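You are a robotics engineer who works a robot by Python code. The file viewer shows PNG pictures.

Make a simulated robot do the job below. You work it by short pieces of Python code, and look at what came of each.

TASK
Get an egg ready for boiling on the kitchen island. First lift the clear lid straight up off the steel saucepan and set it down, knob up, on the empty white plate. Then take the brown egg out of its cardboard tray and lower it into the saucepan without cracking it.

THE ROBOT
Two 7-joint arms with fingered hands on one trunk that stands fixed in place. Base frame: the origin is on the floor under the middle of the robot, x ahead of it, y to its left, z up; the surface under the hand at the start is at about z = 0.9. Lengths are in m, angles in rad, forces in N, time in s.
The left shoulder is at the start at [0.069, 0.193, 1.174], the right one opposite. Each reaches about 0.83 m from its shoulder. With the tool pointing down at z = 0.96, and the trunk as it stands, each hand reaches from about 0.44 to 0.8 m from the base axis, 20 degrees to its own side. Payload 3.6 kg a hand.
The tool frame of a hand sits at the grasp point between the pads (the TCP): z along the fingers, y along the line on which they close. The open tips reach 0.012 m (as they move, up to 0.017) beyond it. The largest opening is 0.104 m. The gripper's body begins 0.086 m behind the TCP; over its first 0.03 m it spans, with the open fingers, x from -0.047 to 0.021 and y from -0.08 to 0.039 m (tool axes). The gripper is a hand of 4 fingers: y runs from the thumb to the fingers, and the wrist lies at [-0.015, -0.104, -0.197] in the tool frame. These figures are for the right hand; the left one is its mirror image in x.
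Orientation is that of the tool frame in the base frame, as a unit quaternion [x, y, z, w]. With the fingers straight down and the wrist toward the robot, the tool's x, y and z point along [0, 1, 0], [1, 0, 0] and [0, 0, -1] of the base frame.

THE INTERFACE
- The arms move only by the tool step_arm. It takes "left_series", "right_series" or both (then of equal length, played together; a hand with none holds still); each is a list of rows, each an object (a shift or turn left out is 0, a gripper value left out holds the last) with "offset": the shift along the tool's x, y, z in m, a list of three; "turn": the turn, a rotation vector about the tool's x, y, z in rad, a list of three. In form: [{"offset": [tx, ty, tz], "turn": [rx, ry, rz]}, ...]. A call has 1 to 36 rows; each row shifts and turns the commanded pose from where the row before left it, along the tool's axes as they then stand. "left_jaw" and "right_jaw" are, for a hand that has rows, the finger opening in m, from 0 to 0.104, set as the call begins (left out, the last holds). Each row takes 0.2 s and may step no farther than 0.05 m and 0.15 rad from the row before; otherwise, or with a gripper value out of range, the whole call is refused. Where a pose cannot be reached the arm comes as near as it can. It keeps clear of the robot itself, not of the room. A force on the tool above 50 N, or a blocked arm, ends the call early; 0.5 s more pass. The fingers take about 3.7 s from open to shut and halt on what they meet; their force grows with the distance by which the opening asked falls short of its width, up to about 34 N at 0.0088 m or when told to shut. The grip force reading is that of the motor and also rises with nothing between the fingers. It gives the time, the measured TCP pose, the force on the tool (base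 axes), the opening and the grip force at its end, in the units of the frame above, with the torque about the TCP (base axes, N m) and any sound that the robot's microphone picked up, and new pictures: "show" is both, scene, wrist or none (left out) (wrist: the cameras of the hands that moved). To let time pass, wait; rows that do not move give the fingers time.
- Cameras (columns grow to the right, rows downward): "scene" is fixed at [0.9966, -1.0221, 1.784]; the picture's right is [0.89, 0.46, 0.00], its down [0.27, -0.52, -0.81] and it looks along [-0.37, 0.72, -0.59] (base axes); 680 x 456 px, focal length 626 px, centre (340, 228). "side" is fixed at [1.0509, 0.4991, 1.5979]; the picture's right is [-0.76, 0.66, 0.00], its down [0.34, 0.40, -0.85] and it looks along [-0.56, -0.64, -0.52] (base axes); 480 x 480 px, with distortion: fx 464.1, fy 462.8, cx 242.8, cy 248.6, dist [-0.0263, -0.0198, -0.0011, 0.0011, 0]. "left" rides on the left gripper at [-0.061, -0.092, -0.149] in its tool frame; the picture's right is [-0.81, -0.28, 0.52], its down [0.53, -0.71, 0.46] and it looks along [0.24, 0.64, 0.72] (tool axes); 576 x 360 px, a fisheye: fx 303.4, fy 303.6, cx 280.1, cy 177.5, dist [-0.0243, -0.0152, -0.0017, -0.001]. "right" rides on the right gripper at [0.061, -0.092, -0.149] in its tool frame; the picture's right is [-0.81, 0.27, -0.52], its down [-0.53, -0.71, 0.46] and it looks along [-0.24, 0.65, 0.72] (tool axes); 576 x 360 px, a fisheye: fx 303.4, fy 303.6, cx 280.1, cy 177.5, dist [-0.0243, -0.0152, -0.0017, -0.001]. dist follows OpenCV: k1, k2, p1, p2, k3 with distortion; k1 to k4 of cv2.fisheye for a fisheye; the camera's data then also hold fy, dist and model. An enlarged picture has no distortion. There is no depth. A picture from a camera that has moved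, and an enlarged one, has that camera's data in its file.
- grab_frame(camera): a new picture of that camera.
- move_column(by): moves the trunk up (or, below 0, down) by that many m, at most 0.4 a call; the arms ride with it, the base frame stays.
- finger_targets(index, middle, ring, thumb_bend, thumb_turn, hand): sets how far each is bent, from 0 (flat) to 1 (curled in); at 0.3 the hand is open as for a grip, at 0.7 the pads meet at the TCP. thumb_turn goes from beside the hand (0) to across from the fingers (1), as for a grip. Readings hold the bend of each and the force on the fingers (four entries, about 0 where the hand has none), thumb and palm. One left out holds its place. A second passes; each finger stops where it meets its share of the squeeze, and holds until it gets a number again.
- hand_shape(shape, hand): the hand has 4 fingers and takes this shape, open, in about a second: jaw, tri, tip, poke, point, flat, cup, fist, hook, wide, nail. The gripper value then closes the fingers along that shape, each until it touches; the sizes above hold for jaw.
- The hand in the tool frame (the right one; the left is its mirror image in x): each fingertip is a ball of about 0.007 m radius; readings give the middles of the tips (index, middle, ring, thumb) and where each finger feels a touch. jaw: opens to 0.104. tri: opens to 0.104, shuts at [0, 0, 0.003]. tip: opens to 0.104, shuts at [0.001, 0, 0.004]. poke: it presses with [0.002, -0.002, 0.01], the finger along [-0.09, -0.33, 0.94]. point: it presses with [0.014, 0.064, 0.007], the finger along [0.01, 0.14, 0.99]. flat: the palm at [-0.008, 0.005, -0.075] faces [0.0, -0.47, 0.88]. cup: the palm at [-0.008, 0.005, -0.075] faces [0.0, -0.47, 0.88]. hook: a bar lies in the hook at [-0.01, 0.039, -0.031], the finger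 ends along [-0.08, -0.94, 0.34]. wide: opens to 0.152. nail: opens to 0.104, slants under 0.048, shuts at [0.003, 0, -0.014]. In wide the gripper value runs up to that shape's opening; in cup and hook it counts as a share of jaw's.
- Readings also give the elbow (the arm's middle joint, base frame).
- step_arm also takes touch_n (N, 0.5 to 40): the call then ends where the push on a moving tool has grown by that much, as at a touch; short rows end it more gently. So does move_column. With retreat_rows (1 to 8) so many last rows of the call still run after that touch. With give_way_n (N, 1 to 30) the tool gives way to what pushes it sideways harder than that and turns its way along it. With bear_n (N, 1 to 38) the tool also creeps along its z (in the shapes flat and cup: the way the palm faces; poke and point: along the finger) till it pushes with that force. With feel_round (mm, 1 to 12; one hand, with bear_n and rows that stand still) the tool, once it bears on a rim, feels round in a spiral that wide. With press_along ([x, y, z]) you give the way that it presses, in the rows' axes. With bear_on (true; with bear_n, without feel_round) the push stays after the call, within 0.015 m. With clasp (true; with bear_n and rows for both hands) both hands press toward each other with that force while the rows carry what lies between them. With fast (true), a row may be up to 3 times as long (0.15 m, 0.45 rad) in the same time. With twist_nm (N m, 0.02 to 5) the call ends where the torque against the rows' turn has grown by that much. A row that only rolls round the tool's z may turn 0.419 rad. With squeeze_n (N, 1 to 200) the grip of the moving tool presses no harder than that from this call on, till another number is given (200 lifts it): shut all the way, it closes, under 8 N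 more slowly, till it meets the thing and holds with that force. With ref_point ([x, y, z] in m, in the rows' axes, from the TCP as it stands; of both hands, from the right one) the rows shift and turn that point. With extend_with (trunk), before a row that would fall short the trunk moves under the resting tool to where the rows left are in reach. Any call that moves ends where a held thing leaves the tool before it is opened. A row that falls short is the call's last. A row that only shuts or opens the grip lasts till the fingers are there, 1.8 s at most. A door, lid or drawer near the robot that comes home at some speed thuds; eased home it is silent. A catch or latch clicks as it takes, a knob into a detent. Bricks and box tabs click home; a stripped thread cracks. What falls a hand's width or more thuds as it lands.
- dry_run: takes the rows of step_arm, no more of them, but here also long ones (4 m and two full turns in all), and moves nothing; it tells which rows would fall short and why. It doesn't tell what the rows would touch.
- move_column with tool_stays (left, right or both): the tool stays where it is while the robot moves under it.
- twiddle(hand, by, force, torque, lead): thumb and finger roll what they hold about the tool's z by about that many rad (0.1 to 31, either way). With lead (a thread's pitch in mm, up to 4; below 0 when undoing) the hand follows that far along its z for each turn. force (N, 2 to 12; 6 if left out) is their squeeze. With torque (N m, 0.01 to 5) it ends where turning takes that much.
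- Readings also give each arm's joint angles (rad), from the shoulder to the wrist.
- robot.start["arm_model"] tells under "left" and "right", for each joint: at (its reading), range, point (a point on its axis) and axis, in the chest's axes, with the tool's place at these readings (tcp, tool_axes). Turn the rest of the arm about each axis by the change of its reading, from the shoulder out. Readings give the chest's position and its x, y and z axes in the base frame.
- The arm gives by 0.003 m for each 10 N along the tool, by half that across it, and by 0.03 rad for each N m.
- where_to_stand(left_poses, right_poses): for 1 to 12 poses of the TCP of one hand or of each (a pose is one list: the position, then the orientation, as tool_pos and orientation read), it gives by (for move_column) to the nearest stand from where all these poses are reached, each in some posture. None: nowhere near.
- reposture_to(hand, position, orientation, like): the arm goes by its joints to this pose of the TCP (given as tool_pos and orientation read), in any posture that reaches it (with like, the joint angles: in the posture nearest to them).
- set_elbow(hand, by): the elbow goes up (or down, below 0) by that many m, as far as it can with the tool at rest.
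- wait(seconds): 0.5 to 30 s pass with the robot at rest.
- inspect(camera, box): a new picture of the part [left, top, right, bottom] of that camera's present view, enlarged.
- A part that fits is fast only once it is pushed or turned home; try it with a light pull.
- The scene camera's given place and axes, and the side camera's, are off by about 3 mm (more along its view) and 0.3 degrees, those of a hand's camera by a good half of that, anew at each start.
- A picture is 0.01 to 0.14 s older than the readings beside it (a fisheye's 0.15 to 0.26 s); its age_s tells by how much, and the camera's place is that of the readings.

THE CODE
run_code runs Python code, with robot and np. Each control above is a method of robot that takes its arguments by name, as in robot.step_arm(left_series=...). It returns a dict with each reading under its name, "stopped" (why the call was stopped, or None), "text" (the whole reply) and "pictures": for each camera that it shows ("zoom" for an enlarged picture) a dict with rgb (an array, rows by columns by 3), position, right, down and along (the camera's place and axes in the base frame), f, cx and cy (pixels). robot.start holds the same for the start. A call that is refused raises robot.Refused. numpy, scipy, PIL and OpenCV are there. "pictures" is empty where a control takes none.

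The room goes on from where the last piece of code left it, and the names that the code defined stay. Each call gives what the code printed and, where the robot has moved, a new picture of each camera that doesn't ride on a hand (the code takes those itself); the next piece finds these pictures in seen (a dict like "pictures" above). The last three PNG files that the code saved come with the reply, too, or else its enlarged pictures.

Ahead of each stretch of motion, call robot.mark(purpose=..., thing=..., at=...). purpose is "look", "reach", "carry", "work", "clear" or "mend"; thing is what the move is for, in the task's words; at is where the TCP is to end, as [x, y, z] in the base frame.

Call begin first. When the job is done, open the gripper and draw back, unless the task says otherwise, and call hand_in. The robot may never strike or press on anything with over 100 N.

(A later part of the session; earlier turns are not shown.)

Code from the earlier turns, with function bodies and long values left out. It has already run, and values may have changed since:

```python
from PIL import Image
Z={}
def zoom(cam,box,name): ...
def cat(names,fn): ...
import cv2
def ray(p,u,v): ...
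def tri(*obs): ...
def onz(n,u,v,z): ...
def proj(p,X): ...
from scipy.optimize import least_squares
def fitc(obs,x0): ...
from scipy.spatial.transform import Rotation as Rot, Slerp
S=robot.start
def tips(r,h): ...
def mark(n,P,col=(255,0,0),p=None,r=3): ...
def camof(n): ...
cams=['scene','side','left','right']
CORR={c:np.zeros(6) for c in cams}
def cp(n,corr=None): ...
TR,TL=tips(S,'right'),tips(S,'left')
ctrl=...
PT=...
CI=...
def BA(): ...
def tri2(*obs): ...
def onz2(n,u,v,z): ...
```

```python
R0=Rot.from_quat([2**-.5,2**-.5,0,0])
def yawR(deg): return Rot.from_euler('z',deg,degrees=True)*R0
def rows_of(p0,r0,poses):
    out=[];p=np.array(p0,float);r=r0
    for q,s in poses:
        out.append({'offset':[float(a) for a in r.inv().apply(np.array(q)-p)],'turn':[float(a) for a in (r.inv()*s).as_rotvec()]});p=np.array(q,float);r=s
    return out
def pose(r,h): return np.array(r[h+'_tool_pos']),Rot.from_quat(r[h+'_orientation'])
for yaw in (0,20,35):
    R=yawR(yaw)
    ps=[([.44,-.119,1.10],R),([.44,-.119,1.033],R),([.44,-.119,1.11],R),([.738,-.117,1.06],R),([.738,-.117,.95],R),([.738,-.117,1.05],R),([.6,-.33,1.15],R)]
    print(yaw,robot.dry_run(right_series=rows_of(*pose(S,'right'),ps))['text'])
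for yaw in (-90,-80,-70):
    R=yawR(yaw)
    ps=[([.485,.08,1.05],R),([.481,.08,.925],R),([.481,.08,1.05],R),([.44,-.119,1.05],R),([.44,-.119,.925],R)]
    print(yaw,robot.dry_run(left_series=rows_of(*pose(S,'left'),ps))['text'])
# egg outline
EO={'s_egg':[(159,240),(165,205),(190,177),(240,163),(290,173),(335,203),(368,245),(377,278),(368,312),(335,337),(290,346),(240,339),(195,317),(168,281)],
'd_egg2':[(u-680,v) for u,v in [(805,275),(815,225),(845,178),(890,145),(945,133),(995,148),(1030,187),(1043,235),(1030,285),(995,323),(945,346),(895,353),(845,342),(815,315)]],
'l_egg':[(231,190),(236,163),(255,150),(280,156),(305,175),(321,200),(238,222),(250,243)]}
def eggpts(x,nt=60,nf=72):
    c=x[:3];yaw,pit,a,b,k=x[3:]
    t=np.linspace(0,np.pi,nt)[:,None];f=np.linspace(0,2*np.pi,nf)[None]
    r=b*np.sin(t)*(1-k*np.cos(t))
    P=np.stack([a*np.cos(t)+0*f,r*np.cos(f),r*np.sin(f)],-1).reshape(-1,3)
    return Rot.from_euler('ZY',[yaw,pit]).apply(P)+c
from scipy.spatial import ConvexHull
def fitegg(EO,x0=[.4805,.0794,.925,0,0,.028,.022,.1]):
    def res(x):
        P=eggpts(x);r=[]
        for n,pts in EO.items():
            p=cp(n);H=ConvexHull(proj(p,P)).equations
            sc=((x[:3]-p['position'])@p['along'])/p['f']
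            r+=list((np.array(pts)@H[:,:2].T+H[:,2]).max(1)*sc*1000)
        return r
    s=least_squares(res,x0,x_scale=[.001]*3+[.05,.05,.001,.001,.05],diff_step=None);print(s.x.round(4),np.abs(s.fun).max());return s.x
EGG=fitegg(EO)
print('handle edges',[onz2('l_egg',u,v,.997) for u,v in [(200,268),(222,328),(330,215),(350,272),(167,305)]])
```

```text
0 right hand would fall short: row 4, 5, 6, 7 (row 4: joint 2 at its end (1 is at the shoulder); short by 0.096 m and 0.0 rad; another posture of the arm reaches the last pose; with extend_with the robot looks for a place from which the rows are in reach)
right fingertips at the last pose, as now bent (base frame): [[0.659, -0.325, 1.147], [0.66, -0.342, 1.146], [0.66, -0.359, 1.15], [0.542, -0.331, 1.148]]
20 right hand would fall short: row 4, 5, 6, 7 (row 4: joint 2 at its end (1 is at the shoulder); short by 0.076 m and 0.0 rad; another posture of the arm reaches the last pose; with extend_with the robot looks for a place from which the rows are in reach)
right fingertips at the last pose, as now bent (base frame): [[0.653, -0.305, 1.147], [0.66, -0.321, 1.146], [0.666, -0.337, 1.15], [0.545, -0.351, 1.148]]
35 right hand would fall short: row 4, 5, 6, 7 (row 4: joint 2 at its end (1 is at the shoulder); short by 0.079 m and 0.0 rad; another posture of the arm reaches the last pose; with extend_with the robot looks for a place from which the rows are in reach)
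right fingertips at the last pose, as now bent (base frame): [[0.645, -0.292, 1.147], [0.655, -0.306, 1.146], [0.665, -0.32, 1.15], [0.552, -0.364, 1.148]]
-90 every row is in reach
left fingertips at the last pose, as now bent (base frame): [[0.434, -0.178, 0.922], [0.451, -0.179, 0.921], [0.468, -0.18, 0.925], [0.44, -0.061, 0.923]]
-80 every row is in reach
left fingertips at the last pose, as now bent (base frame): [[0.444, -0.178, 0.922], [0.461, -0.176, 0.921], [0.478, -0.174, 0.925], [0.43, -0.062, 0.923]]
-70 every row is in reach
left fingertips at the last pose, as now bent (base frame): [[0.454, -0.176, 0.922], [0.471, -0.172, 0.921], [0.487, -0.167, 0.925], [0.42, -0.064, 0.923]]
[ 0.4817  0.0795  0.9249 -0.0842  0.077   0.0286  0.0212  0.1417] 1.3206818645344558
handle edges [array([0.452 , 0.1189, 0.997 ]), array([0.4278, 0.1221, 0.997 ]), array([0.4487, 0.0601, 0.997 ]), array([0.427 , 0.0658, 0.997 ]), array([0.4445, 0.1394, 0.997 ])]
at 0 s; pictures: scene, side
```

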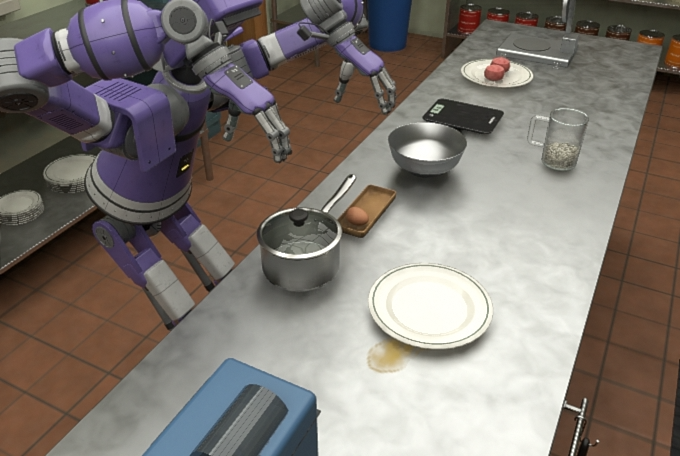

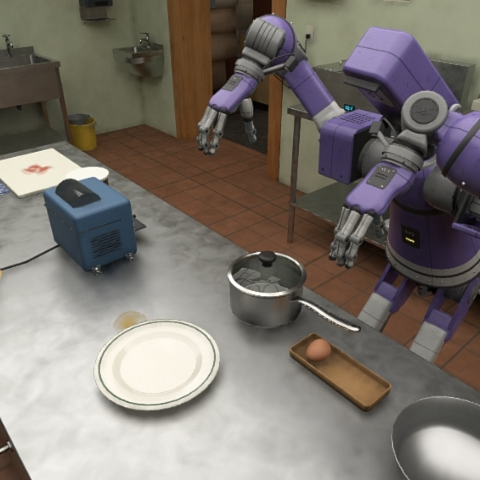

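```python
for yaw in (0,-15,-25,-35,-45):
    R=yawR(yaw);E=yawR(-92)
    ps=[([.44,-.119,1.10],R),([.44,-.119,1.033],R),([.44,-.119,1.11],R),([.63,-.117,1.08],R),([.738,-.117,1.0],R),([.738,-.117,.945],R),([.738,-.117,1.0],R),([.5,.08,1.06],E),([.481,.08,.925],E),([.481,.08,1.05],E),([.44,-.119,1.05],E),([.44,-.119,.925],E)]
    print(yaw,robot.dry_run(left_series=rows_of(*pose(S,'left'),ps))['text'].split('\n')[0])
AM=S['arm_model']
def fk(h,q,r=S):
    m=AM[h];R=np.eye(3);t=np.zeros(3);pts=[]
    for i in range(7):
        p=np.array(m['point'][i]);a=np.array(m['axis'][i]);pts.append(R@p+t)
        Ri=Rot.from_rotvec(a/np.linalg.norm(a)*(q[i]-m['at'][i])).as_matrix()
        t=t+R@(p-Ri@p);R=R@Ri
    C=np.array(r['chest axes']).T;c=np.array(r['chest position'])
    return c+C@(R@np.array(m['tcp'])+t),Rot.from_matrix(C@R@np.array(m['tool_axes']).T),np.array(pts)@C.T+c
def ik(h,p,R,q0,r=S,w=.003):
    lo,hi=np.array(AM[h]['range']).T
    def res(q):
        a,b,_=fk(h,q,r);return np.concatenate([a-p,.3*(b.inv()*R).as_rotvec(),w*(q-q0)])
    s=least_squares(res,np.clip(q0,lo+.01,hi-.01),bounds=(lo,hi));return s.x,np.linalg.norm(s.fun[:3])
for h in('left','right'):
    a,b,pts=fk(h,S[h+'_joint angles']);print(h,a.round(3),b.as_quat().round(3));print(pts.round(3))
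print(ik('left',np.array([.738,-.117,.945]),yawR(-25),np.array(S['left_joint angles'])))
qR=np.array(S['right_joint angles'])
for yaw in (0,10,20):
  for seed in ([2.454,0.787,-1.283,2.032,1.464,-1.747,1.21],[1.5,1.2,-.5,2.0,1.464,-1.5,1.0],[1.0,1.2,0,2.0,1.464,-1.5,1.0]):
    q,e=ik('right',np.array([.44,-.119,1.11]),yawR(yaw),np.array(seed));print(yaw,q.round(2),round(e,4))
    print('   ',[fk('right',qR+(q-qR)*s)[0].round(2).tolist() for s in (.25,.5,.75)])
```

```text
0 left hand would fall short: row 5, 6, 7, 8 (row 5: the arm is stretched; short by 0.055 m and 0.0 rad; another posture of the arm reaches the last pose; with extend_with the robot looks for a place from which the rows are in reach)
-15 left hand would fall short: row 5, 6, 7 (row 5: joint 2 at its end (1 is at the shoulder); short by 0.043 m and 0.0 rad; another posture of the arm reaches the last pose; with extend_with the robot looks for a place from which the rows are in reach)
-25 left hand would fall short: row 5, 6, 7 (row 5: the arm is stretched; short by 0.045 m and 0.0 rad; another posture of the arm reaches the last pose; with extend_with the robot looks for a place from which the rows are in reach)
-35 left hand would fall short: row 5, 6, 7 (row 5: the arm is stretched; short by 0.051 m and 0.0 rad; another posture of the arm reaches the last pose; with extend_with the robot looks for a place from which the rows are in reach)
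-45 left hand would fall short: row 5, 6, 7, 8 (row 5: the arm is stretched; short by 0.062 m and 0.0 rad; another posture of the arm reaches the last pose; with extend_with the robot looks for a place from which the rows are in reach)
left [0.463 0.124 1.192] [ 0.707  0.707  0.    -0.   ]
[[0.068 0.125 1.174]
 [0.068 0.193 1.174]
 [0.129 0.259 1.199]
 [0.286 0.394 1.275]
 [0.325 0.319 1.321]
 [0.359 0.139 1.389]
 [0.392 0.139 1.345]]
right [ 0.436 -0.241  1.264] [ 0.707  0.707 -0.    -0.   ]
[[ 0.068 -0.124  1.174]
 [ 0.068 -0.192  1.174]
 [ 0.071 -0.263  1.235]
 [ 0.103 -0.418  1.388]
 [ 0.182 -0.378  1.427]
 [ 0.332 -0.256  1.461]
 [ 0.365 -0.256  1.418]]
(array([ 1.97597313, -0.31319699, -1.43513851,  0.20199722,  1.32734439,
       -0.83923651,  0.1104884 ]), np.float64(0.023232986947810595))
0 [ 2.32  0.86 -1.35  2.28  1.34 -1.67  1.38] 0.0
    [[0.4, -0.35, 1.21], [0.42, -0.32, 1.13], [0.44, -0.21, 1.11]]
0 [ 1.9   0.71 -0.87  2.28  1.17 -2.    1.27] 0.0
    [[0.4, -0.36, 1.2], [0.41, -0.34, 1.12], [0.43, -0.24, 1.09]]
0 [ 1.9   0.71 -0.87  2.28  1.17 -2.01  1.26] 0.0001
    [[0.4, -0.36, 1.2], [0.41, -0.34, 1.12], [0.43, -0.24, 1.09]]
10 [ 2.29  0.92 -1.33  2.27  1.37 -1.56  1.18] 0.0
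    [[0.41, -0.35, 1.21], [0.42, -0.32, 1.14], [0.44, -0.21, 1.11]]
10 [ 1.87  0.76 -0.83  2.27  1.22 -1.89  1.08] 0.0
    [[0.4, -0.35, 1.21], [0.41, -0.34, 1.13], [0.44, -0.24, 1.09]]
10 [ 1.76  0.68 -0.69  2.27  1.15 -2.01  1.03] 0.0001
    [[0.4, -0.35, 1.2], [0.41, -0.34, 1.12], [0.43, -0.24, 1.09]]
20 [ 2.26  0.97 -1.3   2.26  1.42 -1.46  0.97] 0.0
    [[0.41, -0.35, 1.22], [0.42, -0.33, 1.15], [0.44, -0.22, 1.12]]
20 [ 1.83  0.8  -0.78  2.26  1.28 -1.79  0.89] 0.0
    [[0.41, -0.35, 1.21], [0.41, -0.34, 1.13], [0.44, -0.24, 1.1]]
20 [ 1.69  0.68 -0.6   2.26  1.19 -1.96  0.83] 0.0
    [[0.41, -0.35, 1.21], [0.41, -0.34, 1.13], [0.44, -0.25, 1.09]]
at 0 s; pictures: scene, side
```

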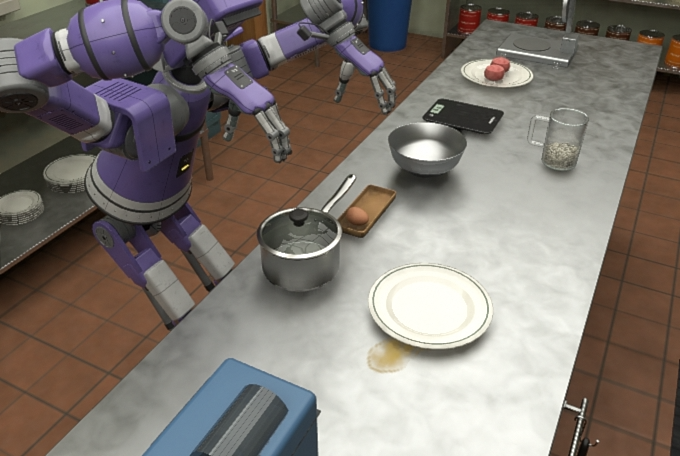

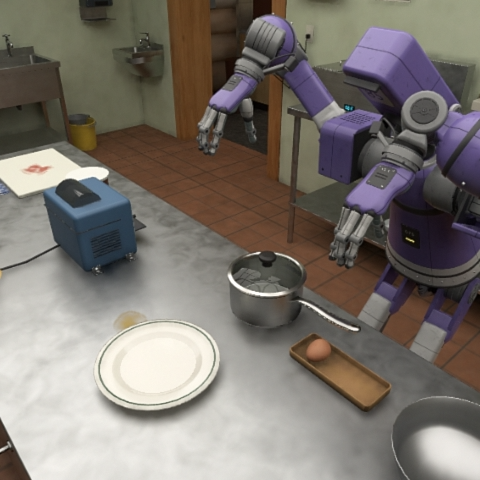

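```python
for yaw in (0,10,20,30,45,60):
    o=[]
    for z in (1.05,1.0,.945):
        q,e=ik('right',np.array([.738,-.117,z]),yawR(yaw),np.array([2.0,.2,-1.3,.9,1.4,-1,.6]),w=.001);o.append((q.round(2).tolist(),round(float(e),4)))
    print(yaw,o)
for yaw in (-15,10,50,65):
    R=yawR(yaw)
    ps=[([.44,-.119,1.10],R),([.44,-.119,1.033],R),([.44,-.119,1.09],R),([.63,-.117,1.06],R),([.738,-.117,.99],R),([.738,-.117,.95],R)]
    print(yaw,robot.dry_run(right_series=rows_of(*pose(S,'right'),ps))['text'].split('\n')[0])
print(robot.where_to_stand(right_poses=[list(p)+list(yawR(15).as_quat()) for p in ([.44,-.119,1.033],[.738,-.117,.945],[.738,-.117,1.02])])['text'])
```

```text
0 [([2.14, 0.29, -1.47, 0.82, 1.21, -1.17, 0.58], 0.0), ([2.06, 0.31, -1.49, 0.86, 1.16, -1.1, 0.63], 0.0), ([1.98, 0.31, -1.51, 0.86, 1.11, -1.01, 0.67], 0.0)]
10 [([2.13, 0.3, -1.42, 0.79, 1.29, -1.13, 0.34], 0.0), ([2.05, 0.32, -1.44, 0.84, 1.25, -1.05, 0.38], 0.0), ([1.96, 0.32, -1.47, 0.83, 1.22, -0.96, 0.41], 0.0)]
20 [([2.11, 0.29, -1.35, 0.72, 1.38, -1.12, 0.07], 0.0), ([2.03, 0.32, -1.38, 0.77, 1.36, -1.04, 0.1], 0.0), ([1.94, 0.32, -1.4, 0.76, 1.33, -0.94, 0.11], 0.0)]
30 [([2.1, 0.25, -1.27, 0.57, 1.47, -1.14, -0.23], 0.0), ([2.01, 0.28, -1.29, 0.64, 1.46, -1.06, -0.21], 0.0), ([1.92, 0.28, -1.3, 0.63, 1.45, -0.97, -0.23], 0.0)]
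45 [([2.13, 0.1, -1.14, 0.2, 1.58, -1.23, -0.74], 0.0057), ([2.05, 0.1, -1.14, 0.2, 1.58, -1.16, -0.78], 0.0031), ([1.96, 0.1, -1.13, 0.2, 1.59, -1.08, -0.82], 0.0034)]
60 [([2.13, 0.12, -1.1, 0.19, 1.64, -1.32, -1.01], 0.0212), ([2.05, 0.12, -1.09, 0.19, 1.64, -1.26, -1.05], 0.0189), ([1.96, 0.12, -1.08, 0.19, 1.65, -1.18, -1.1], 0.0193)]
-15 right hand would fall short: row 4, 5, 6 (row 4: joint 2 at its end (1 is at the shoulder); short by 0.018 m and 0.0 rad; another posture of the arm reaches the last pose; with extend_with the robot looks for a place from which the rows are in reach)
10 right hand would fall short: row 5, 6 (row 5: joint 2 at its end (1 is at the shoulder); short by 0.091 m and 0.0 rad; another posture of the arm reaches the last pose; with extend_with the robot looks for a place from which the rows are in reach)
50 right hand would fall short: row 5, 6 (row 5: joint 2 at its end (1 is at the shoulder); short by 0.099 m and 0.0 rad; the last pose is in reach with the trunk moved by -0.1 m; with extend_with the robot looks for a place from which the rows are in reach)
65 right hand would fall short: row 5, 6 (row 5: joint 2 at its end (1 is at the shoulder); short by 0.127 m and 0.0 rad; no clear posture reaches the last pose from here; it does with the tool turned by [-0.227, -0.471, 0.0] rad about the base axes; with extend_with the robot looks for a place from which the rows are in reach)
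by: None
at 0 s; pictures: scene, side
```

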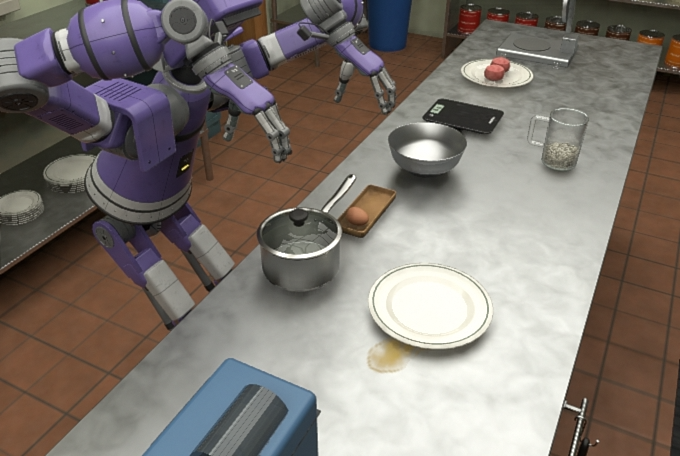

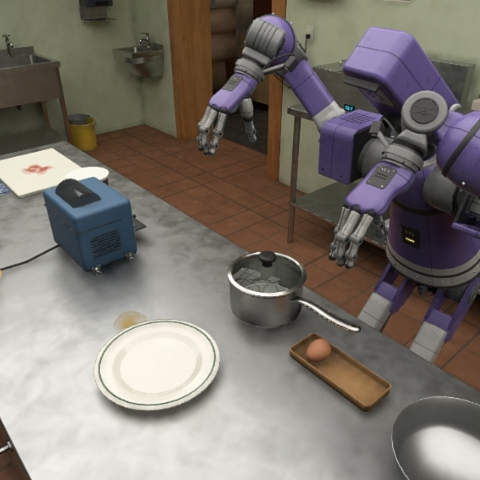

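```python
for yaw in (0,15,30):
    for p in ([.44,-.119,1.11],[.44,-.119,1.033],[.738,-.117,.945],[.738,-.117,1.02]):
        print(yaw,p,robot.where_to_stand(right_poses=[list(p)+[float(a) for a in yawR(yaw).as_quat()]])['text'])
for yaw in (-20,-25,-30,-40):
  for y2 in (yaw,0):
    R=yawR(yaw);R2=yawR(y2)
    ps=[([.44,-.119,1.10],R),([.44,-.119,1.033],R),([.44,-.119,1.09],R),([.63,-.117,1.04],R),([.738,-.117,.99],R2),([.738,-.117,.95],R2)]
    print(yaw,y2,robot.dry_run(right_series=rows_of(*pose(S,'right'),ps))['text'].split('\n')[0][:130])
```

```text
0 [0.44, -0.119, 1.11] by: 0.0
0 [0.44, -0.119, 1.033] by: 0.0
0 [0.738, -0.117, 0.945] by: -0.1
0 [0.738, -0.117, 1.02] by: 0.0
15 [0.44, -0.119, 1.11] by: 0.0
15 [0.44, -0.119, 1.033] by: 0.0
15 [0.738, -0.117, 0.945] by: -0.1
15 [0.738, -0.117, 1.02] by: None
30 [0.44, -0.119, 1.11] by: 0.0
30 [0.44, -0.119, 1.033] by: 0.0
30 [0.738, -0.117, 0.945] by: -0.2
30 [0.738, -0.117, 1.02] by: None
-20 -20 right hand would fall short: row 4, 5, 6 (row 4: joint 2 at its end (1 is at the shoulder); short by 0.031 m and 0.0 rad; another 
-20 0 right hand would fall short: row 4, 5, 6 (row 4: joint 2 at its end (1 is at the shoulder); short by 0.031 m and 0.0 rad; another 
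-25 -25 right hand would fall short: row 4, 5, 6 (row 4: joint 2 at its end (1 is at the shoulder); short by 0.049 m and 0.0 rad; another 
-25 0 right hand would fall short: row 4, 5, 6 (row 4: joint 2 at its end (1 is at the shoulder); short by 0.049 m and 0.0 rad; another 
-30 -30 right hand would fall short: row 4, 5, 6 (row 4: joint 2 at its end (1 is at the shoulder); short by 0.071 m and 0.0 rad; another 
-30 0 right hand would fall short: row 4, 5, 6 (row 4: joint 2 at its end (1 is at the shoulder); short by 0.071 m and 0.0 rad; another 
-40 -40 right hand would fall short: row 4, 5, 6 (row 4: joint 2 at its end (1 is at the shoulder); short by 0.123 m and 0.0 rad; another 
-40 0 right hand would fall short: row 4, 5, 6 (row 4: joint 2 at its end (1 is at the shoulder); short by 0.123 m and 0.0 rad; another
at 0 s; pictures: scene, side
```

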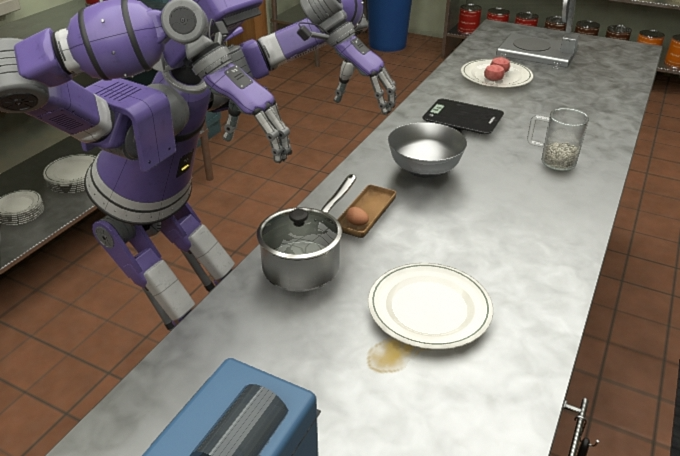

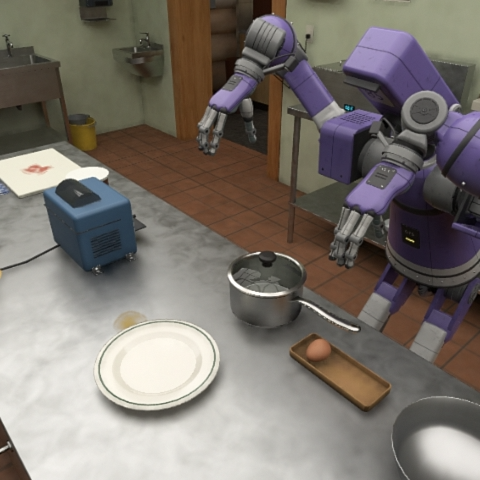

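```python
KN=np.array([.4396,-.1186,1.038])
def show(r,h):
    print('t',r['t'],'stopped',r['stopped'])
    for l in r['text'].split('\n'):
        if not l.startswith('left_' if h=='right' else 'right_') and not l.startswith(('t:','chest axes','trunk')): print('  ',l)
robot.mark(purpose='reach',thing='clear lid (its knob)',at=[.44,-.119,1.034])
r=robot.hand_shape(shape='tri',hand='right');show(r,'right')
RL=yawR(5)
r=robot.reposture_to(hand='right',position=[.44,-.119,1.11],orientation=[float(a) for a in RL.as_quat()],like=[2.3,.89,-1.34,2.27,1.36,-1.61,1.28]);show(r,'right')
ps=[([.44,-.119,1.033],RL),([.44,-.119,1.10],RL),([.63,-.117,1.08],RL),([.738,-.117,1.0],RL),([.738,-.117,.94],RL),([.738,-.117,1.02],RL)]
print(robot.dry_run(right_series=rows_of(*pose(r,'right'),ps))['text'])
Z['right1']=robot.grab_frame(camera='right')['pictures']['right']
zoom('scene',[235,140,365,240],'s_1');zoom('side',[215,185,325,295],'d_1')
P=np.vstack([tips(r,'right'),KN])
Image.fromarray(np.hstack([mark('s_1',P,p=cp('s_1'),r=2),mark('d_1',P,p=cp('d_1'),r=2)[:456]])).save('a.png')
Image.fromarray(cv2.resize(mark('right1',P,p=cp('right1'),r=1),None,fx=2,fy=2)).save('b.png')
```

```text
t 0.9 stopped None
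   right_tool_pos: [0.437, -0.2413, 1.2643]
   right_orientation: [0.707, 0.707, 0.0, 0.0]
   right_force: [0.2, -0.5, -0.3]
   right_wrist_torque: [-0.01, 0.02, 0.0]
   right_gripper_width: 0.1021
   right_grasp_force: 0.1
   right_shape: tri
   right_bend: [0.31, 0.3, 0.92, 0.3, 0.97]
   right_finger forces: [0.0, 0.0, 0.0, 0.0, 0.0, 0.0]
   right_fingertips: [[0.0094, 0.0581, 0.0025], [-0.0082, 0.0586, 0.0036], [-0.025, -0.0067, -0.05], [0.0001, -0.0588, 0.0018]]
   right_joint angles: [0.429, 2.278, 0.648, 1.906, 2.025, -1.248, 0.712]
   right_elbow: [0.1052, -0.4202, 1.3886]
   chest position: [0.05, 0.0006, 1.1831]
t 4.5 stopped None
   right_tool_pos: [0.4398, -0.1194, 1.1099]
   right_orientation: [0.676, 0.737, -0.002, -0.002]
   right_force: [-0.1, -0.5, 0.5]
   right_wrist_torque: [-0.02, 0.07, 0.04]
   right_gripper_width: 0.1021
   right_grasp_force: 0.1
   right_shape: tri
   right_bend: [0.31, 0.3, 0.95, 0.3, 0.97]
   right_finger forces: [0.0, 0.1, 0.0, 0.0, 0.0, 0.1]
   right_fingertips: [[0.0094, 0.0581, 0.0025], [-0.0082, 0.0586, 0.0036], [-0.0242, -0.0071, -0.0548], [0.0004, -0.0596, 0.0015]]
   right_joint angles: [2.258, 0.881, -1.286, 2.281, 1.339, -1.653, 1.278]
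   right_elbow: [0.2848, -0.4177, 1.2281]
   chest position: [0.0515, -0.0006, 1.1834]
every row is in reach
right fingertips at the last pose, as now bent (base frame): [[0.796, -0.102, 1.019], [0.798, -0.12, 1.018], [0.734, -0.142, 1.077], [0.679, -0.122, 1.019]]
s_1 (456, 680, 3) {'position': array([ 0.9966, -1.0221,  1.784 ]), 'right': array([0.8898, 0.4563, 0.    ]), 'down': array([ 0.268 , -0.5227, -0.8093]), 'along': array([-0.3693,  0.7201, -0.5874]), 'f': 2856.5, 'cx': 522.4, 'cy': 401.3, 'age_s': 0.035}
d_1 (480, 480, 3) {'position': array([1.0509, 0.4991, 1.5979]), 'right': array([-0.7554,  0.6553,  0.    ]), 'down': array([ 0.3431,  0.3955, -0.852 ]), 'along': array([-0.5583, -0.6436, -0.5236]), 'f': 2018.1, 'cx': 121.6, 'cy': 277.3, 'age_s': 0.041}
at 5 s; pictures: scene, side, d_1.png, a.png, b.png
```

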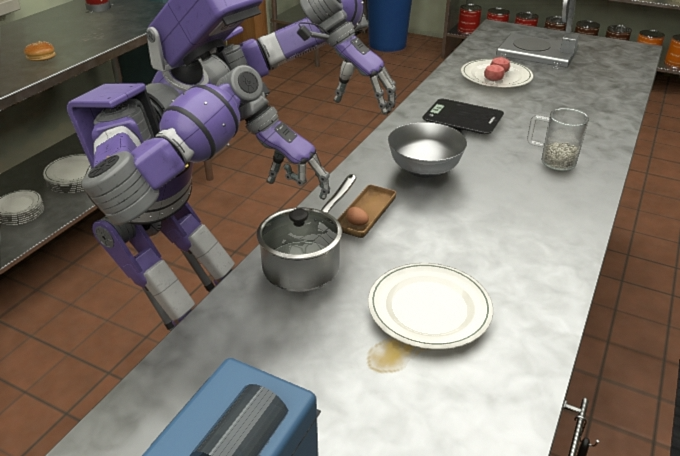

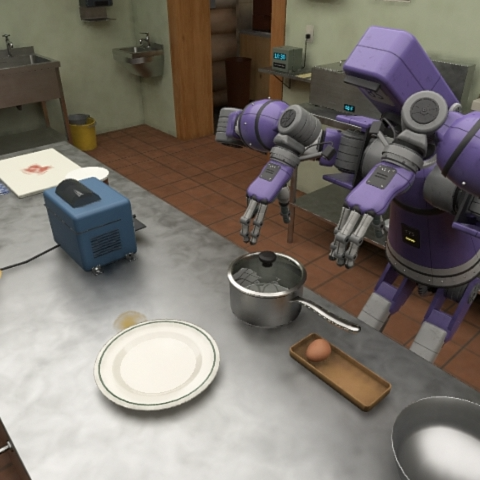

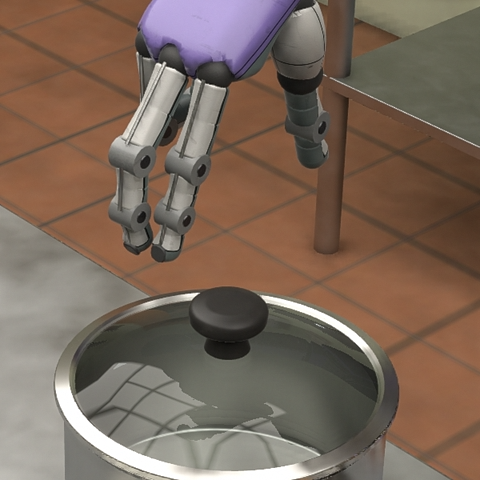

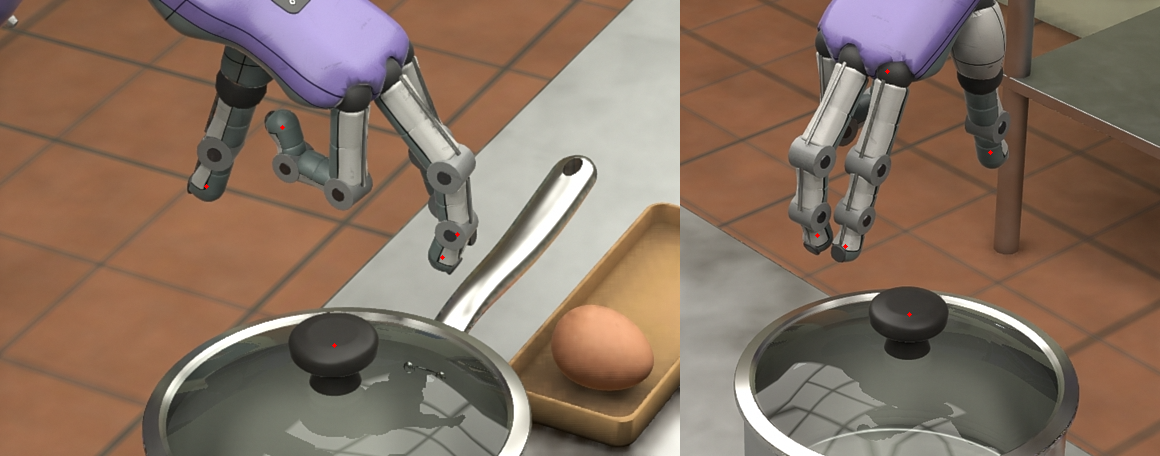

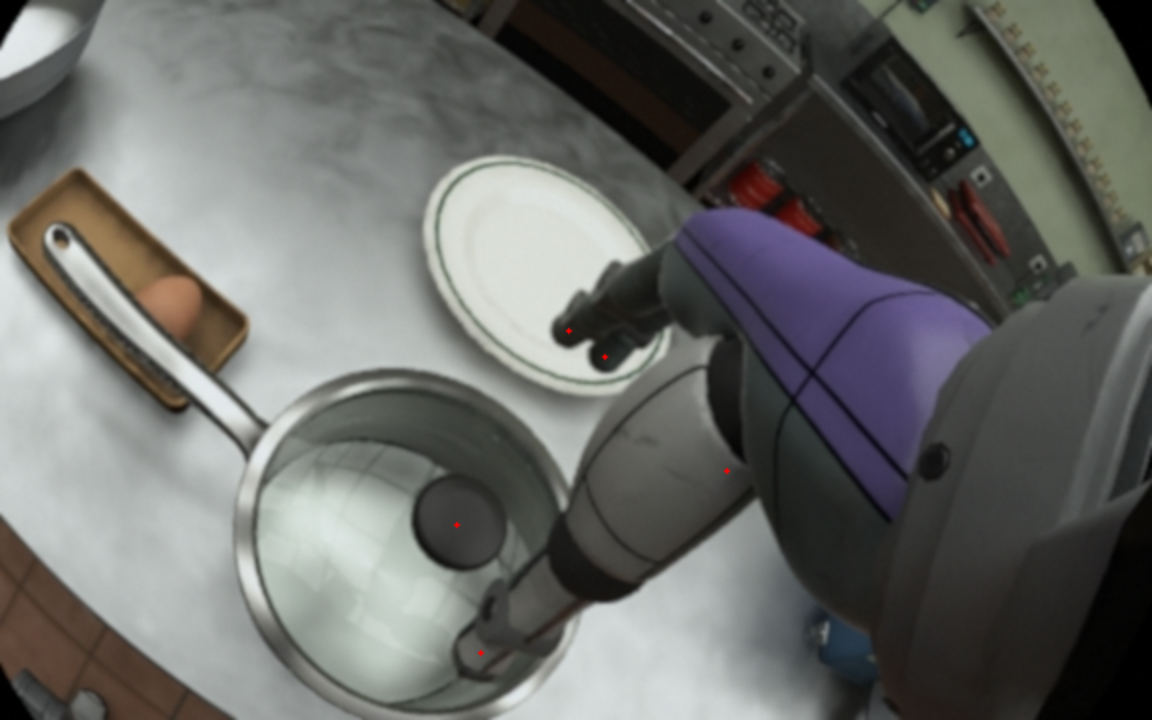

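```python
CMD={'right':(np.array([.44,-.119,1.11]),RL),'left':pose(S,'left')}
def ease(n):
    t=np.arange(1,n+1)/n;return .5-.5*np.cos(np.pi*t)
def line(h,p,R=None,n=6,lin=False,start=None):
    p0,r0=start or CMD[h];R=R or r0;sl=Slerp([0,1],Rot.concatenate([r0,R]))
    ss=np.arange(1,n+1)/n if lin else ease(n)
    return [(p0+(np.array(p)-p0)*s,sl(min(s,1))) for s in ss]
def go(left=None,right=None,**k):
    a={}
    if left:a['left_series']=rows_of(*CMD['left'],left)
    if right:a['right_series']=rows_of(*CMD['right'],right)
    r=robot.step_arm(**a,**k)
    for h,ps in(('left',left),('right',right)):
        if ps:
            CMD[h]=pose(r,h) if r['stopped'] else (np.array(ps[-1][0]),ps[-1][1])
            print(h,'cmd',CMD[h][0].round(4),'err',(pose(r,h)[0]-CMD[h][0]).round(4),'tips',tips(r,h).round(4).tolist())
    return r
def line(h,p,R=None,n=6,lin=False,start=None):
    p0,r0=start if start is not None else CMD[h]
    if R is None:R=r0
    sl=Slerp([0,1],Rot.concatenate([r0,R]))
    ss=np.arange(1,n+1)/n if lin else ease(n)
    return [(p0+(np.array(p)-p0)*s,sl(min(s,1))) for s in ss]
robot.mark(purpose='reach',thing='clear lid (its knob)',at=[.44,-.119,1.041])
r=go(right=line('right',[.4402,-.1188,1.041],n=8),right_jaw=.058);show(r,'right')
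def lookknob(r):
    zoom('scene',[255,180,345,245],'s_1');zoom('side',[232,222,302,292],'d_1')
    Z['right1']=robot.grab_frame(camera='right')['pictures']['right']
    cat(['s_1','d_1'],'a.png');Image.fromarray(cv2.resize(Z['right1']['rgb'],None,fx=2,fy=2)).save('b.png')
lookknob(r)
```

```text
right cmd [ 0.4402 -0.1188  1.041 ] err [-0.0014 -0.0002 -0.0005] tips [[0.4733, -0.1069, 1.0363], [0.4756, -0.1247, 1.0357], [0.434, -0.1438, 1.0953], [0.4013, -0.122, 1.0369]]
t 6.4 stopped None
   right_tool_pos: [0.4388, -0.119, 1.0405]
   right_orientation: [0.676, 0.737, -0.001, -0.002]
   right_force: [-0.2, -0.4, -0.8]
   right_wrist_torque: [-0.01, 0.03, 0.04]
   right_gripper_width: 0.057
   right_grasp_force: 0.0
   right_shape: tri
   right_bend: [0.48, 0.48, 0.95, 0.49, 1.0]
   right_finger forces: [0.0, 0.0, 0.0, 0.1, 0.0, 0.0]
   right_fingertips: [[0.0091, 0.0354, 0.0041], [-0.0089, 0.0362, 0.0046], [-0.0242, -0.0071, -0.0548], [0.0002, -0.0376, 0.0038]]
   right_joint angles: [2.1, 0.918, -1.367, 2.372, 1.14, -1.576, 1.335]
   right_elbow: [0.2813, -0.4231, 1.1947]
   right joints allow a turn about the tool's z of: [2.269, -4.014]
   chest position: [0.0515, -0.0006, 1.1834]
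s_1 (456, 680, 3) {'position': array([ 0.9966, -1.0221,  1.784 ]), 'right': array([0.8898, 0.4563, 0.    ]), 'down': array([ 0.268 , -0.5227, -0.8093]), 'along': array([-0.3693,  0.7201, -0.5874]), 'f': 4394.6, 'cx': 620.6, 'cy': 336.7, 'age_s': 0.024}
d_1 (480, 480, 3) {'position': array([1.0509, 0.4991, 1.5979]), 'right': array([-0.7554,  0.6553,  0.    ]), 'down': array([ 0.3431,  0.3955, -0.852 ]), 'along': array([-0.5583, -0.6436, -0.5236]), 'f': 3171.3, 'cx': 74.5, 'cy': 182.4, 'age_s': 0.029}
at 6 s; pictures: scene, side, d_1.png, a.png, b.png
```

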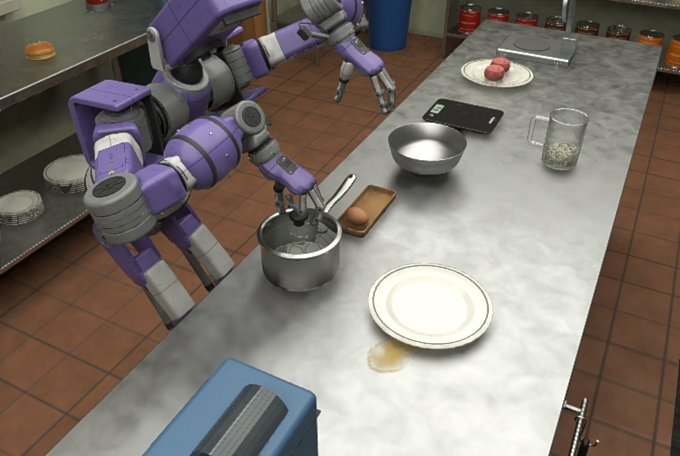

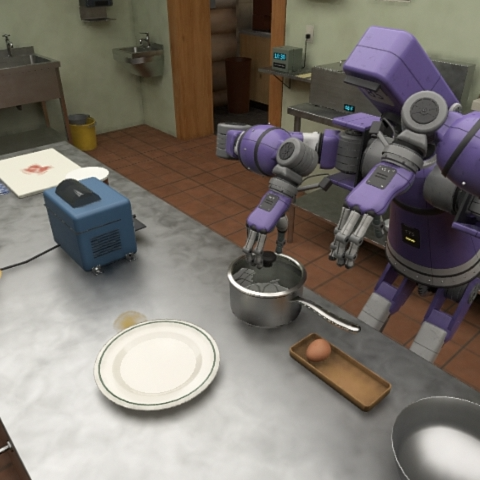

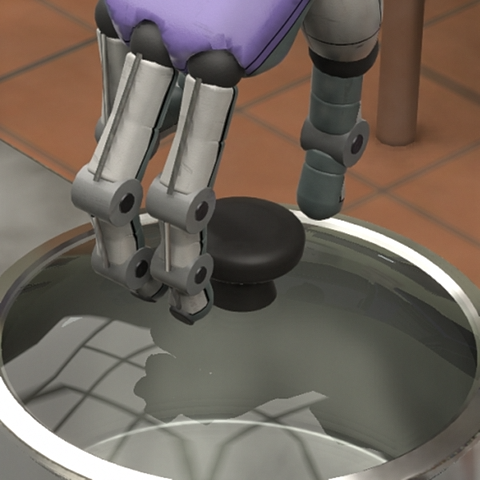

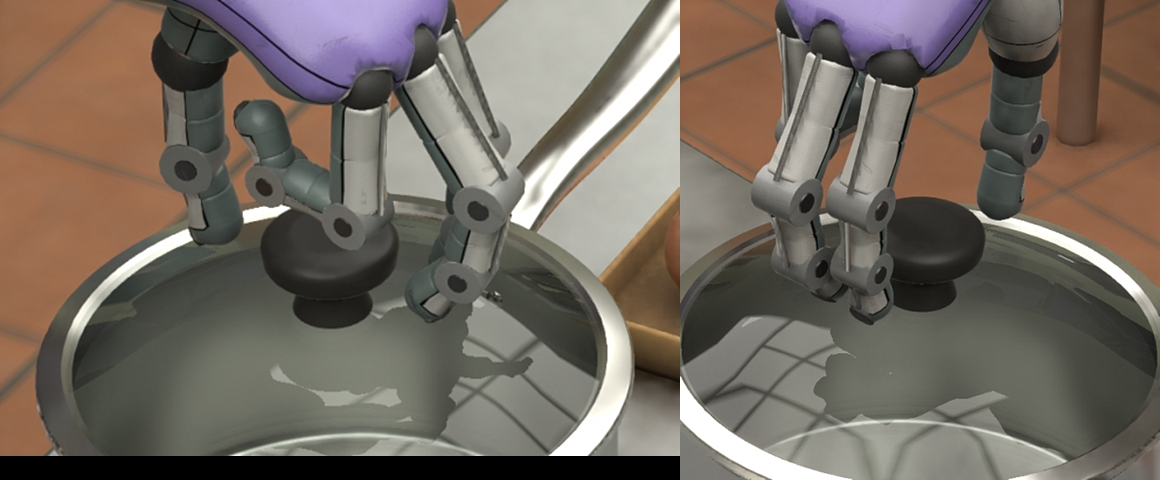

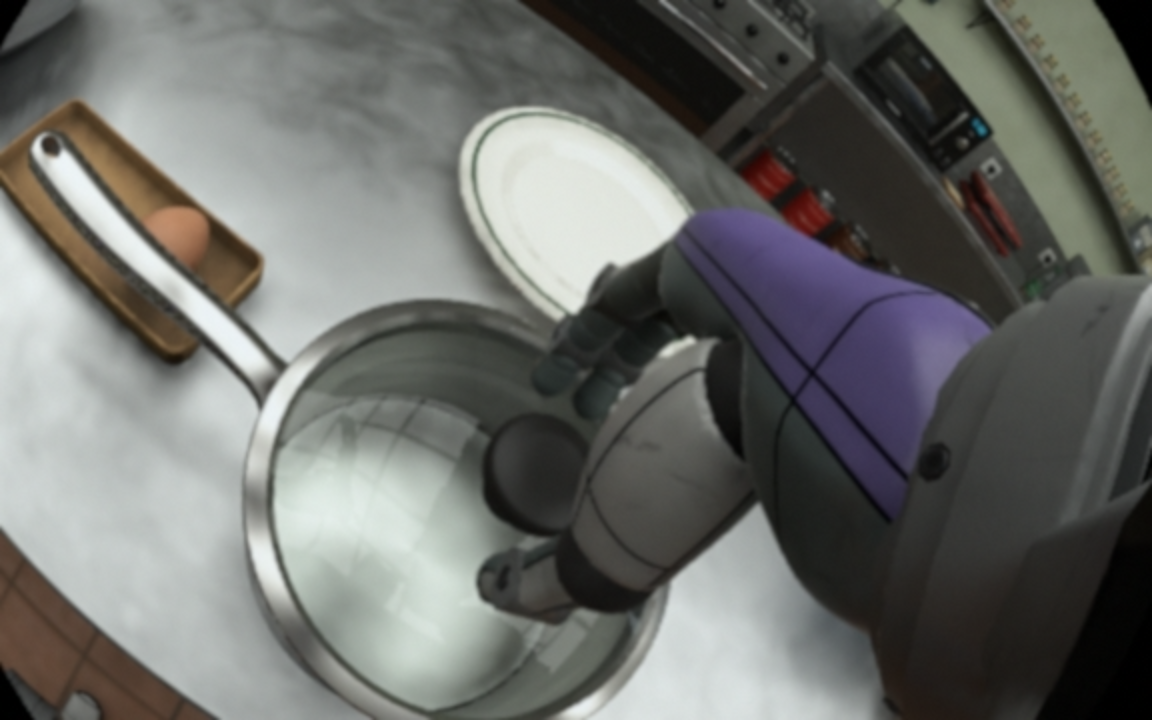

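```python
robot.mark(purpose='reach',thing='clear lid (its knob)',at=[.441,-.119,1.038])
ps=line('right',[.4412,-.1186,1.0385],n=1);ps+=ps[-1:]*5
r=go(right=ps,right_jaw=0,squeeze_n=18);show(r,'right');lookknob(r)
```

```text
right cmd [ 0.4412 -0.1186  1.0385] err [-0.0005  0.     -0.0004] tips [[0.4605, -0.1085, 1.0333], [0.4632, -0.1253, 1.0352], [0.4371, -0.1441, 1.1019], [0.4156, -0.1197, 1.0354]]
t 8.8 stopped None
   right_tool_pos: [0.4407, -0.1186, 1.0381]
   right_orientation: [0.676, 0.737, -0.001, -0.002]
   right_force: [-0.1, 0.1, 0.2]
   right_mean force: [0.03, 0.07, 0.02]
   right_wrist_torque: [-0.03, 0.0, -0.03]
   right_gripper_width: 0.0311
   right_grasp_force: 18.1
   right_shape: tri
   right_bend: [0.59, 0.59, 1.0, 0.56, 1.0]
   right_finger forces: [8.5, 8.1, 0.1, 0.0, 15.5, 0.2]
   right_fingertips: [[0.0083, 0.0206, 0.0047], [-0.0086, 0.0219, 0.0028], [-0.025, -0.0061, -0.0638], [0.0011, -0.0251, 0.0028]]
   right_touch: [[0.0069, 0.0168, 0.0028], [-0.0068, 0.018, 0.002], -, [0.0012, -0.0194, 0.0017]]
   right_joint angles: [2.094, 0.916, -1.37, 2.368, 1.131, -1.573, 1.335]
   right_elbow: [0.281, -0.4224, 1.1918]
   right joints allow a turn about the tool's z of: [2.269, -4.014]
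   chest position: [0.0516, -0.0006, 1.1834]
s_1 (456, 680, 3) {'position': array([ 0.9966, -1.0221,  1.784 ]), 'right': array([0.8898, 0.4563, 0.    ]), 'down': array([ 0.268 , -0.5227, -0.8093]), 'along': array([-0.3693,  0.7201, -0.5874]), 'f': 4394.6, 'cx': 620.6, 'cy': 336.7, 'age_s': 0.022}
d_1 (480, 480, 3) {'position': array([1.0509, 0.4991, 1.5979]), 'right': array([-0.7554,  0.6553,  0.    ]), 'down': array([ 0.3431,  0.3955, -0.852 ]), 'along': array([-0.5583, -0.6436, -0.5236]), 'f': 3171.3, 'cx': 74.5, 'cy': 182.4, 'age_s': 0.027}
at 9 s; pictures: scene, side, d_1.png, a.png, b.png
```

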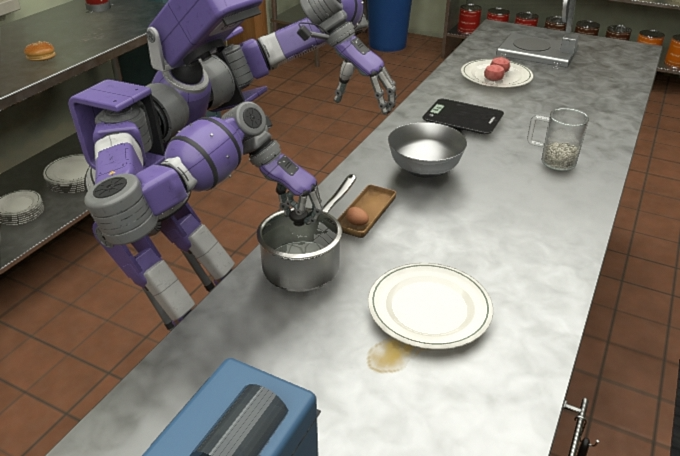

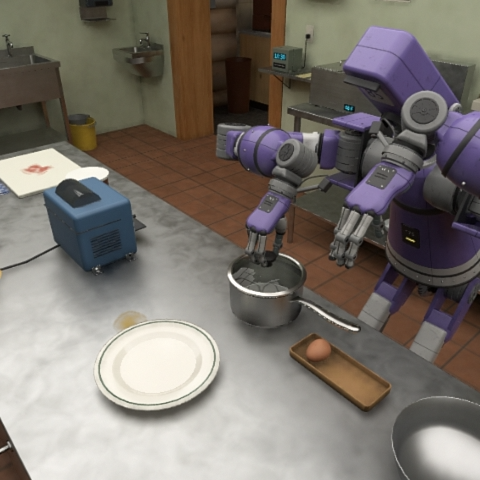

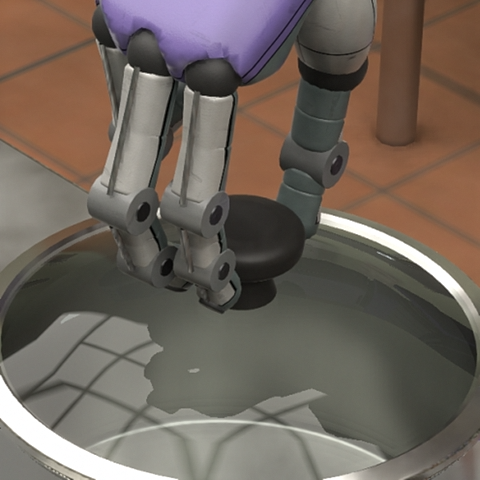

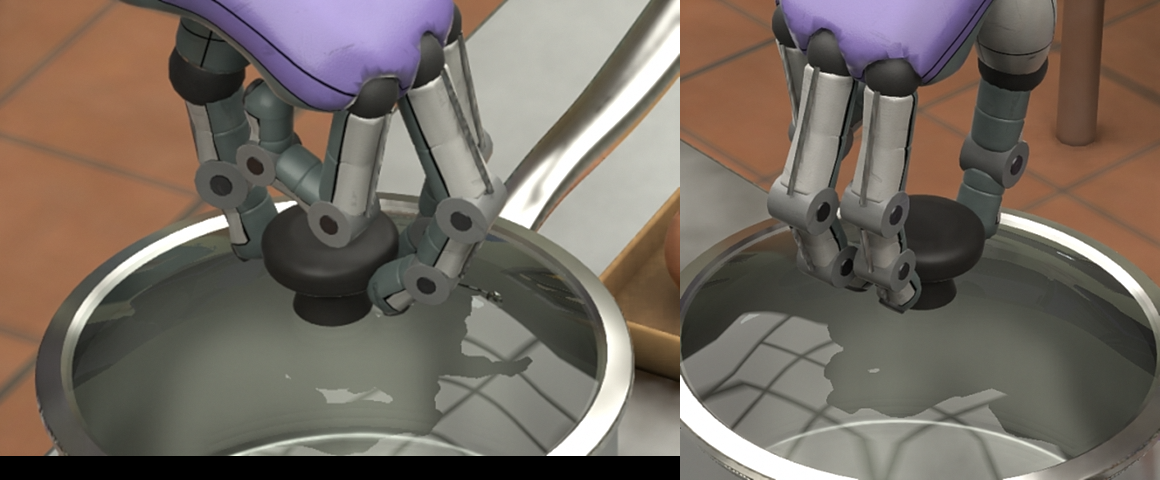

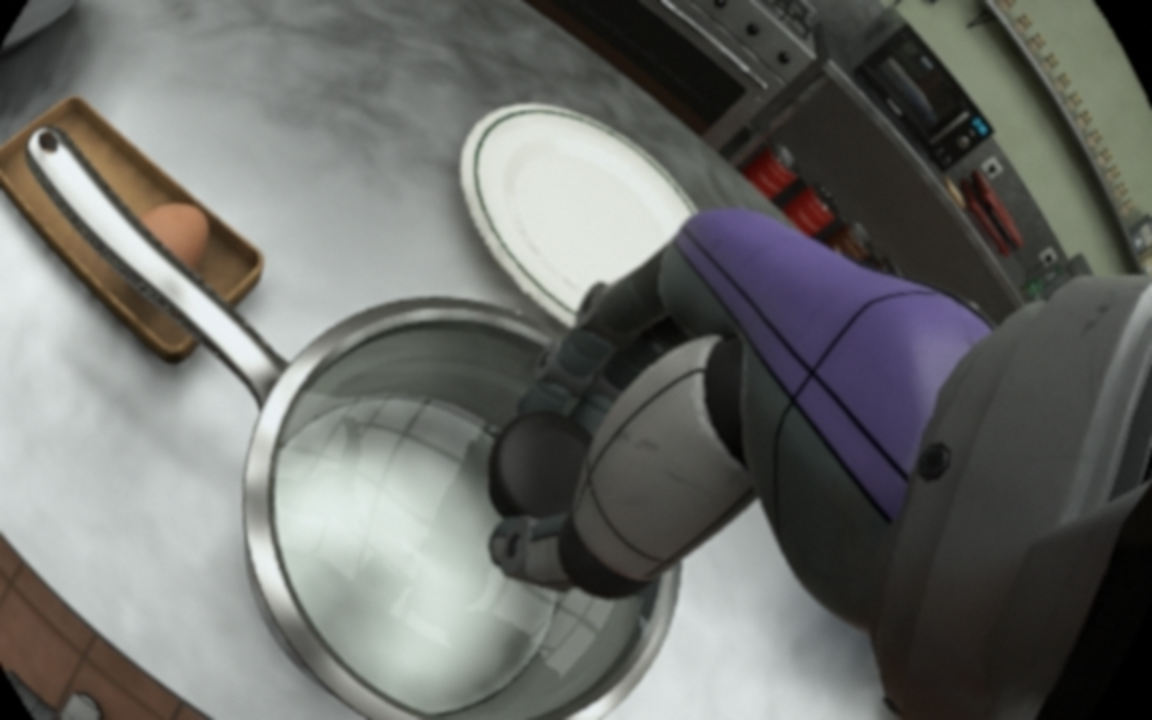

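```python
robot.mark(purpose='carry',thing='clear lid',at=[.441,-.119,1.10])
r=go(right=line('right',[.4412,-.1186,1.10],n=8));show(r,'right')
zoom('scene',[235,155,375,295],'s_1');zoom('side',[205,195,335,325],'d_1');cat(['s_1','d_1'],'a.png')
```

```text
right cmd [ 0.4412 -0.1186  1.1   ] err [-0.0007 -0.0005 -0.0004] tips [[0.4603, -0.1091, 1.0949], [0.463, -0.1258, 1.0967], [0.4379, -0.144, 1.1642], [0.4154, -0.1201, 1.0969]]
t 11.4 stopped None
   right_tool_pos: [0.4405, -0.1191, 1.0996]
   right_orientation: [0.677, 0.736, 0.0, -0.003]
   right_force: [0.3, 0.1, -2.6]
   right_wrist_torque: [-0.01, 0.01, -0.03]
   right_gripper_width: 0.031
   right_grasp_force: 17.9
   right_shape: tri
   right_bend: [0.59, 0.59, 1.0, 0.56, 1.0]
   right_finger forces: [8.4, 8.1, 0.1, 0.1, 15.6, 0.0]
   right_fingertips: [[0.0083, 0.0206, 0.0047], [-0.0086, 0.0219, 0.0028], [-0.0243, -0.0049, -0.0647], [0.0011, -0.0251, 0.0028]]
   right_touch: [[0.0064, 0.0166, 0.0028], [-0.0082, 0.0179, 0.0019], -, [0.0009, -0.0199, 0.0019]]
   right_joint angles: [2.232, 0.887, -1.292, 2.29, 1.312, -1.642, 1.281]
   right_elbow: [0.2818, -0.4168, 1.2201]
   right joints allow a turn about the tool's z of: [2.269, -3.84]
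   chest position: [0.0517, -0.0007, 1.1832]
s_1 (456, 680, 3) {'position': array([ 0.9966, -1.0221,  1.784 ]), 'right': array([0.8898, 0.4563, 0.    ]), 'down': array([ 0.268 , -0.5227, -0.8093]), 'along': array([-0.3693,  0.7201, -0.5874]), 'f': 2040.4, 'cx': 454.0, 'cy': 237.8, 'age_s': 0.019}
d_1 (480, 480, 3) {'position': array([1.0509, 0.4991, 1.5979]), 'right': array([-0.7554,  0.6553,  0.    ]), 'down': array([ 0.3431,  0.3955, -0.852 ]), 'along': array([-0.5583, -0.6436, -0.5236]), 'f': 1706.5, 'cx': 139.7, 'cy': 197.5, 'age_s': 0.025}
at 11 s; pictures: scene, side, s_1.png, d_1.png, a.png
```

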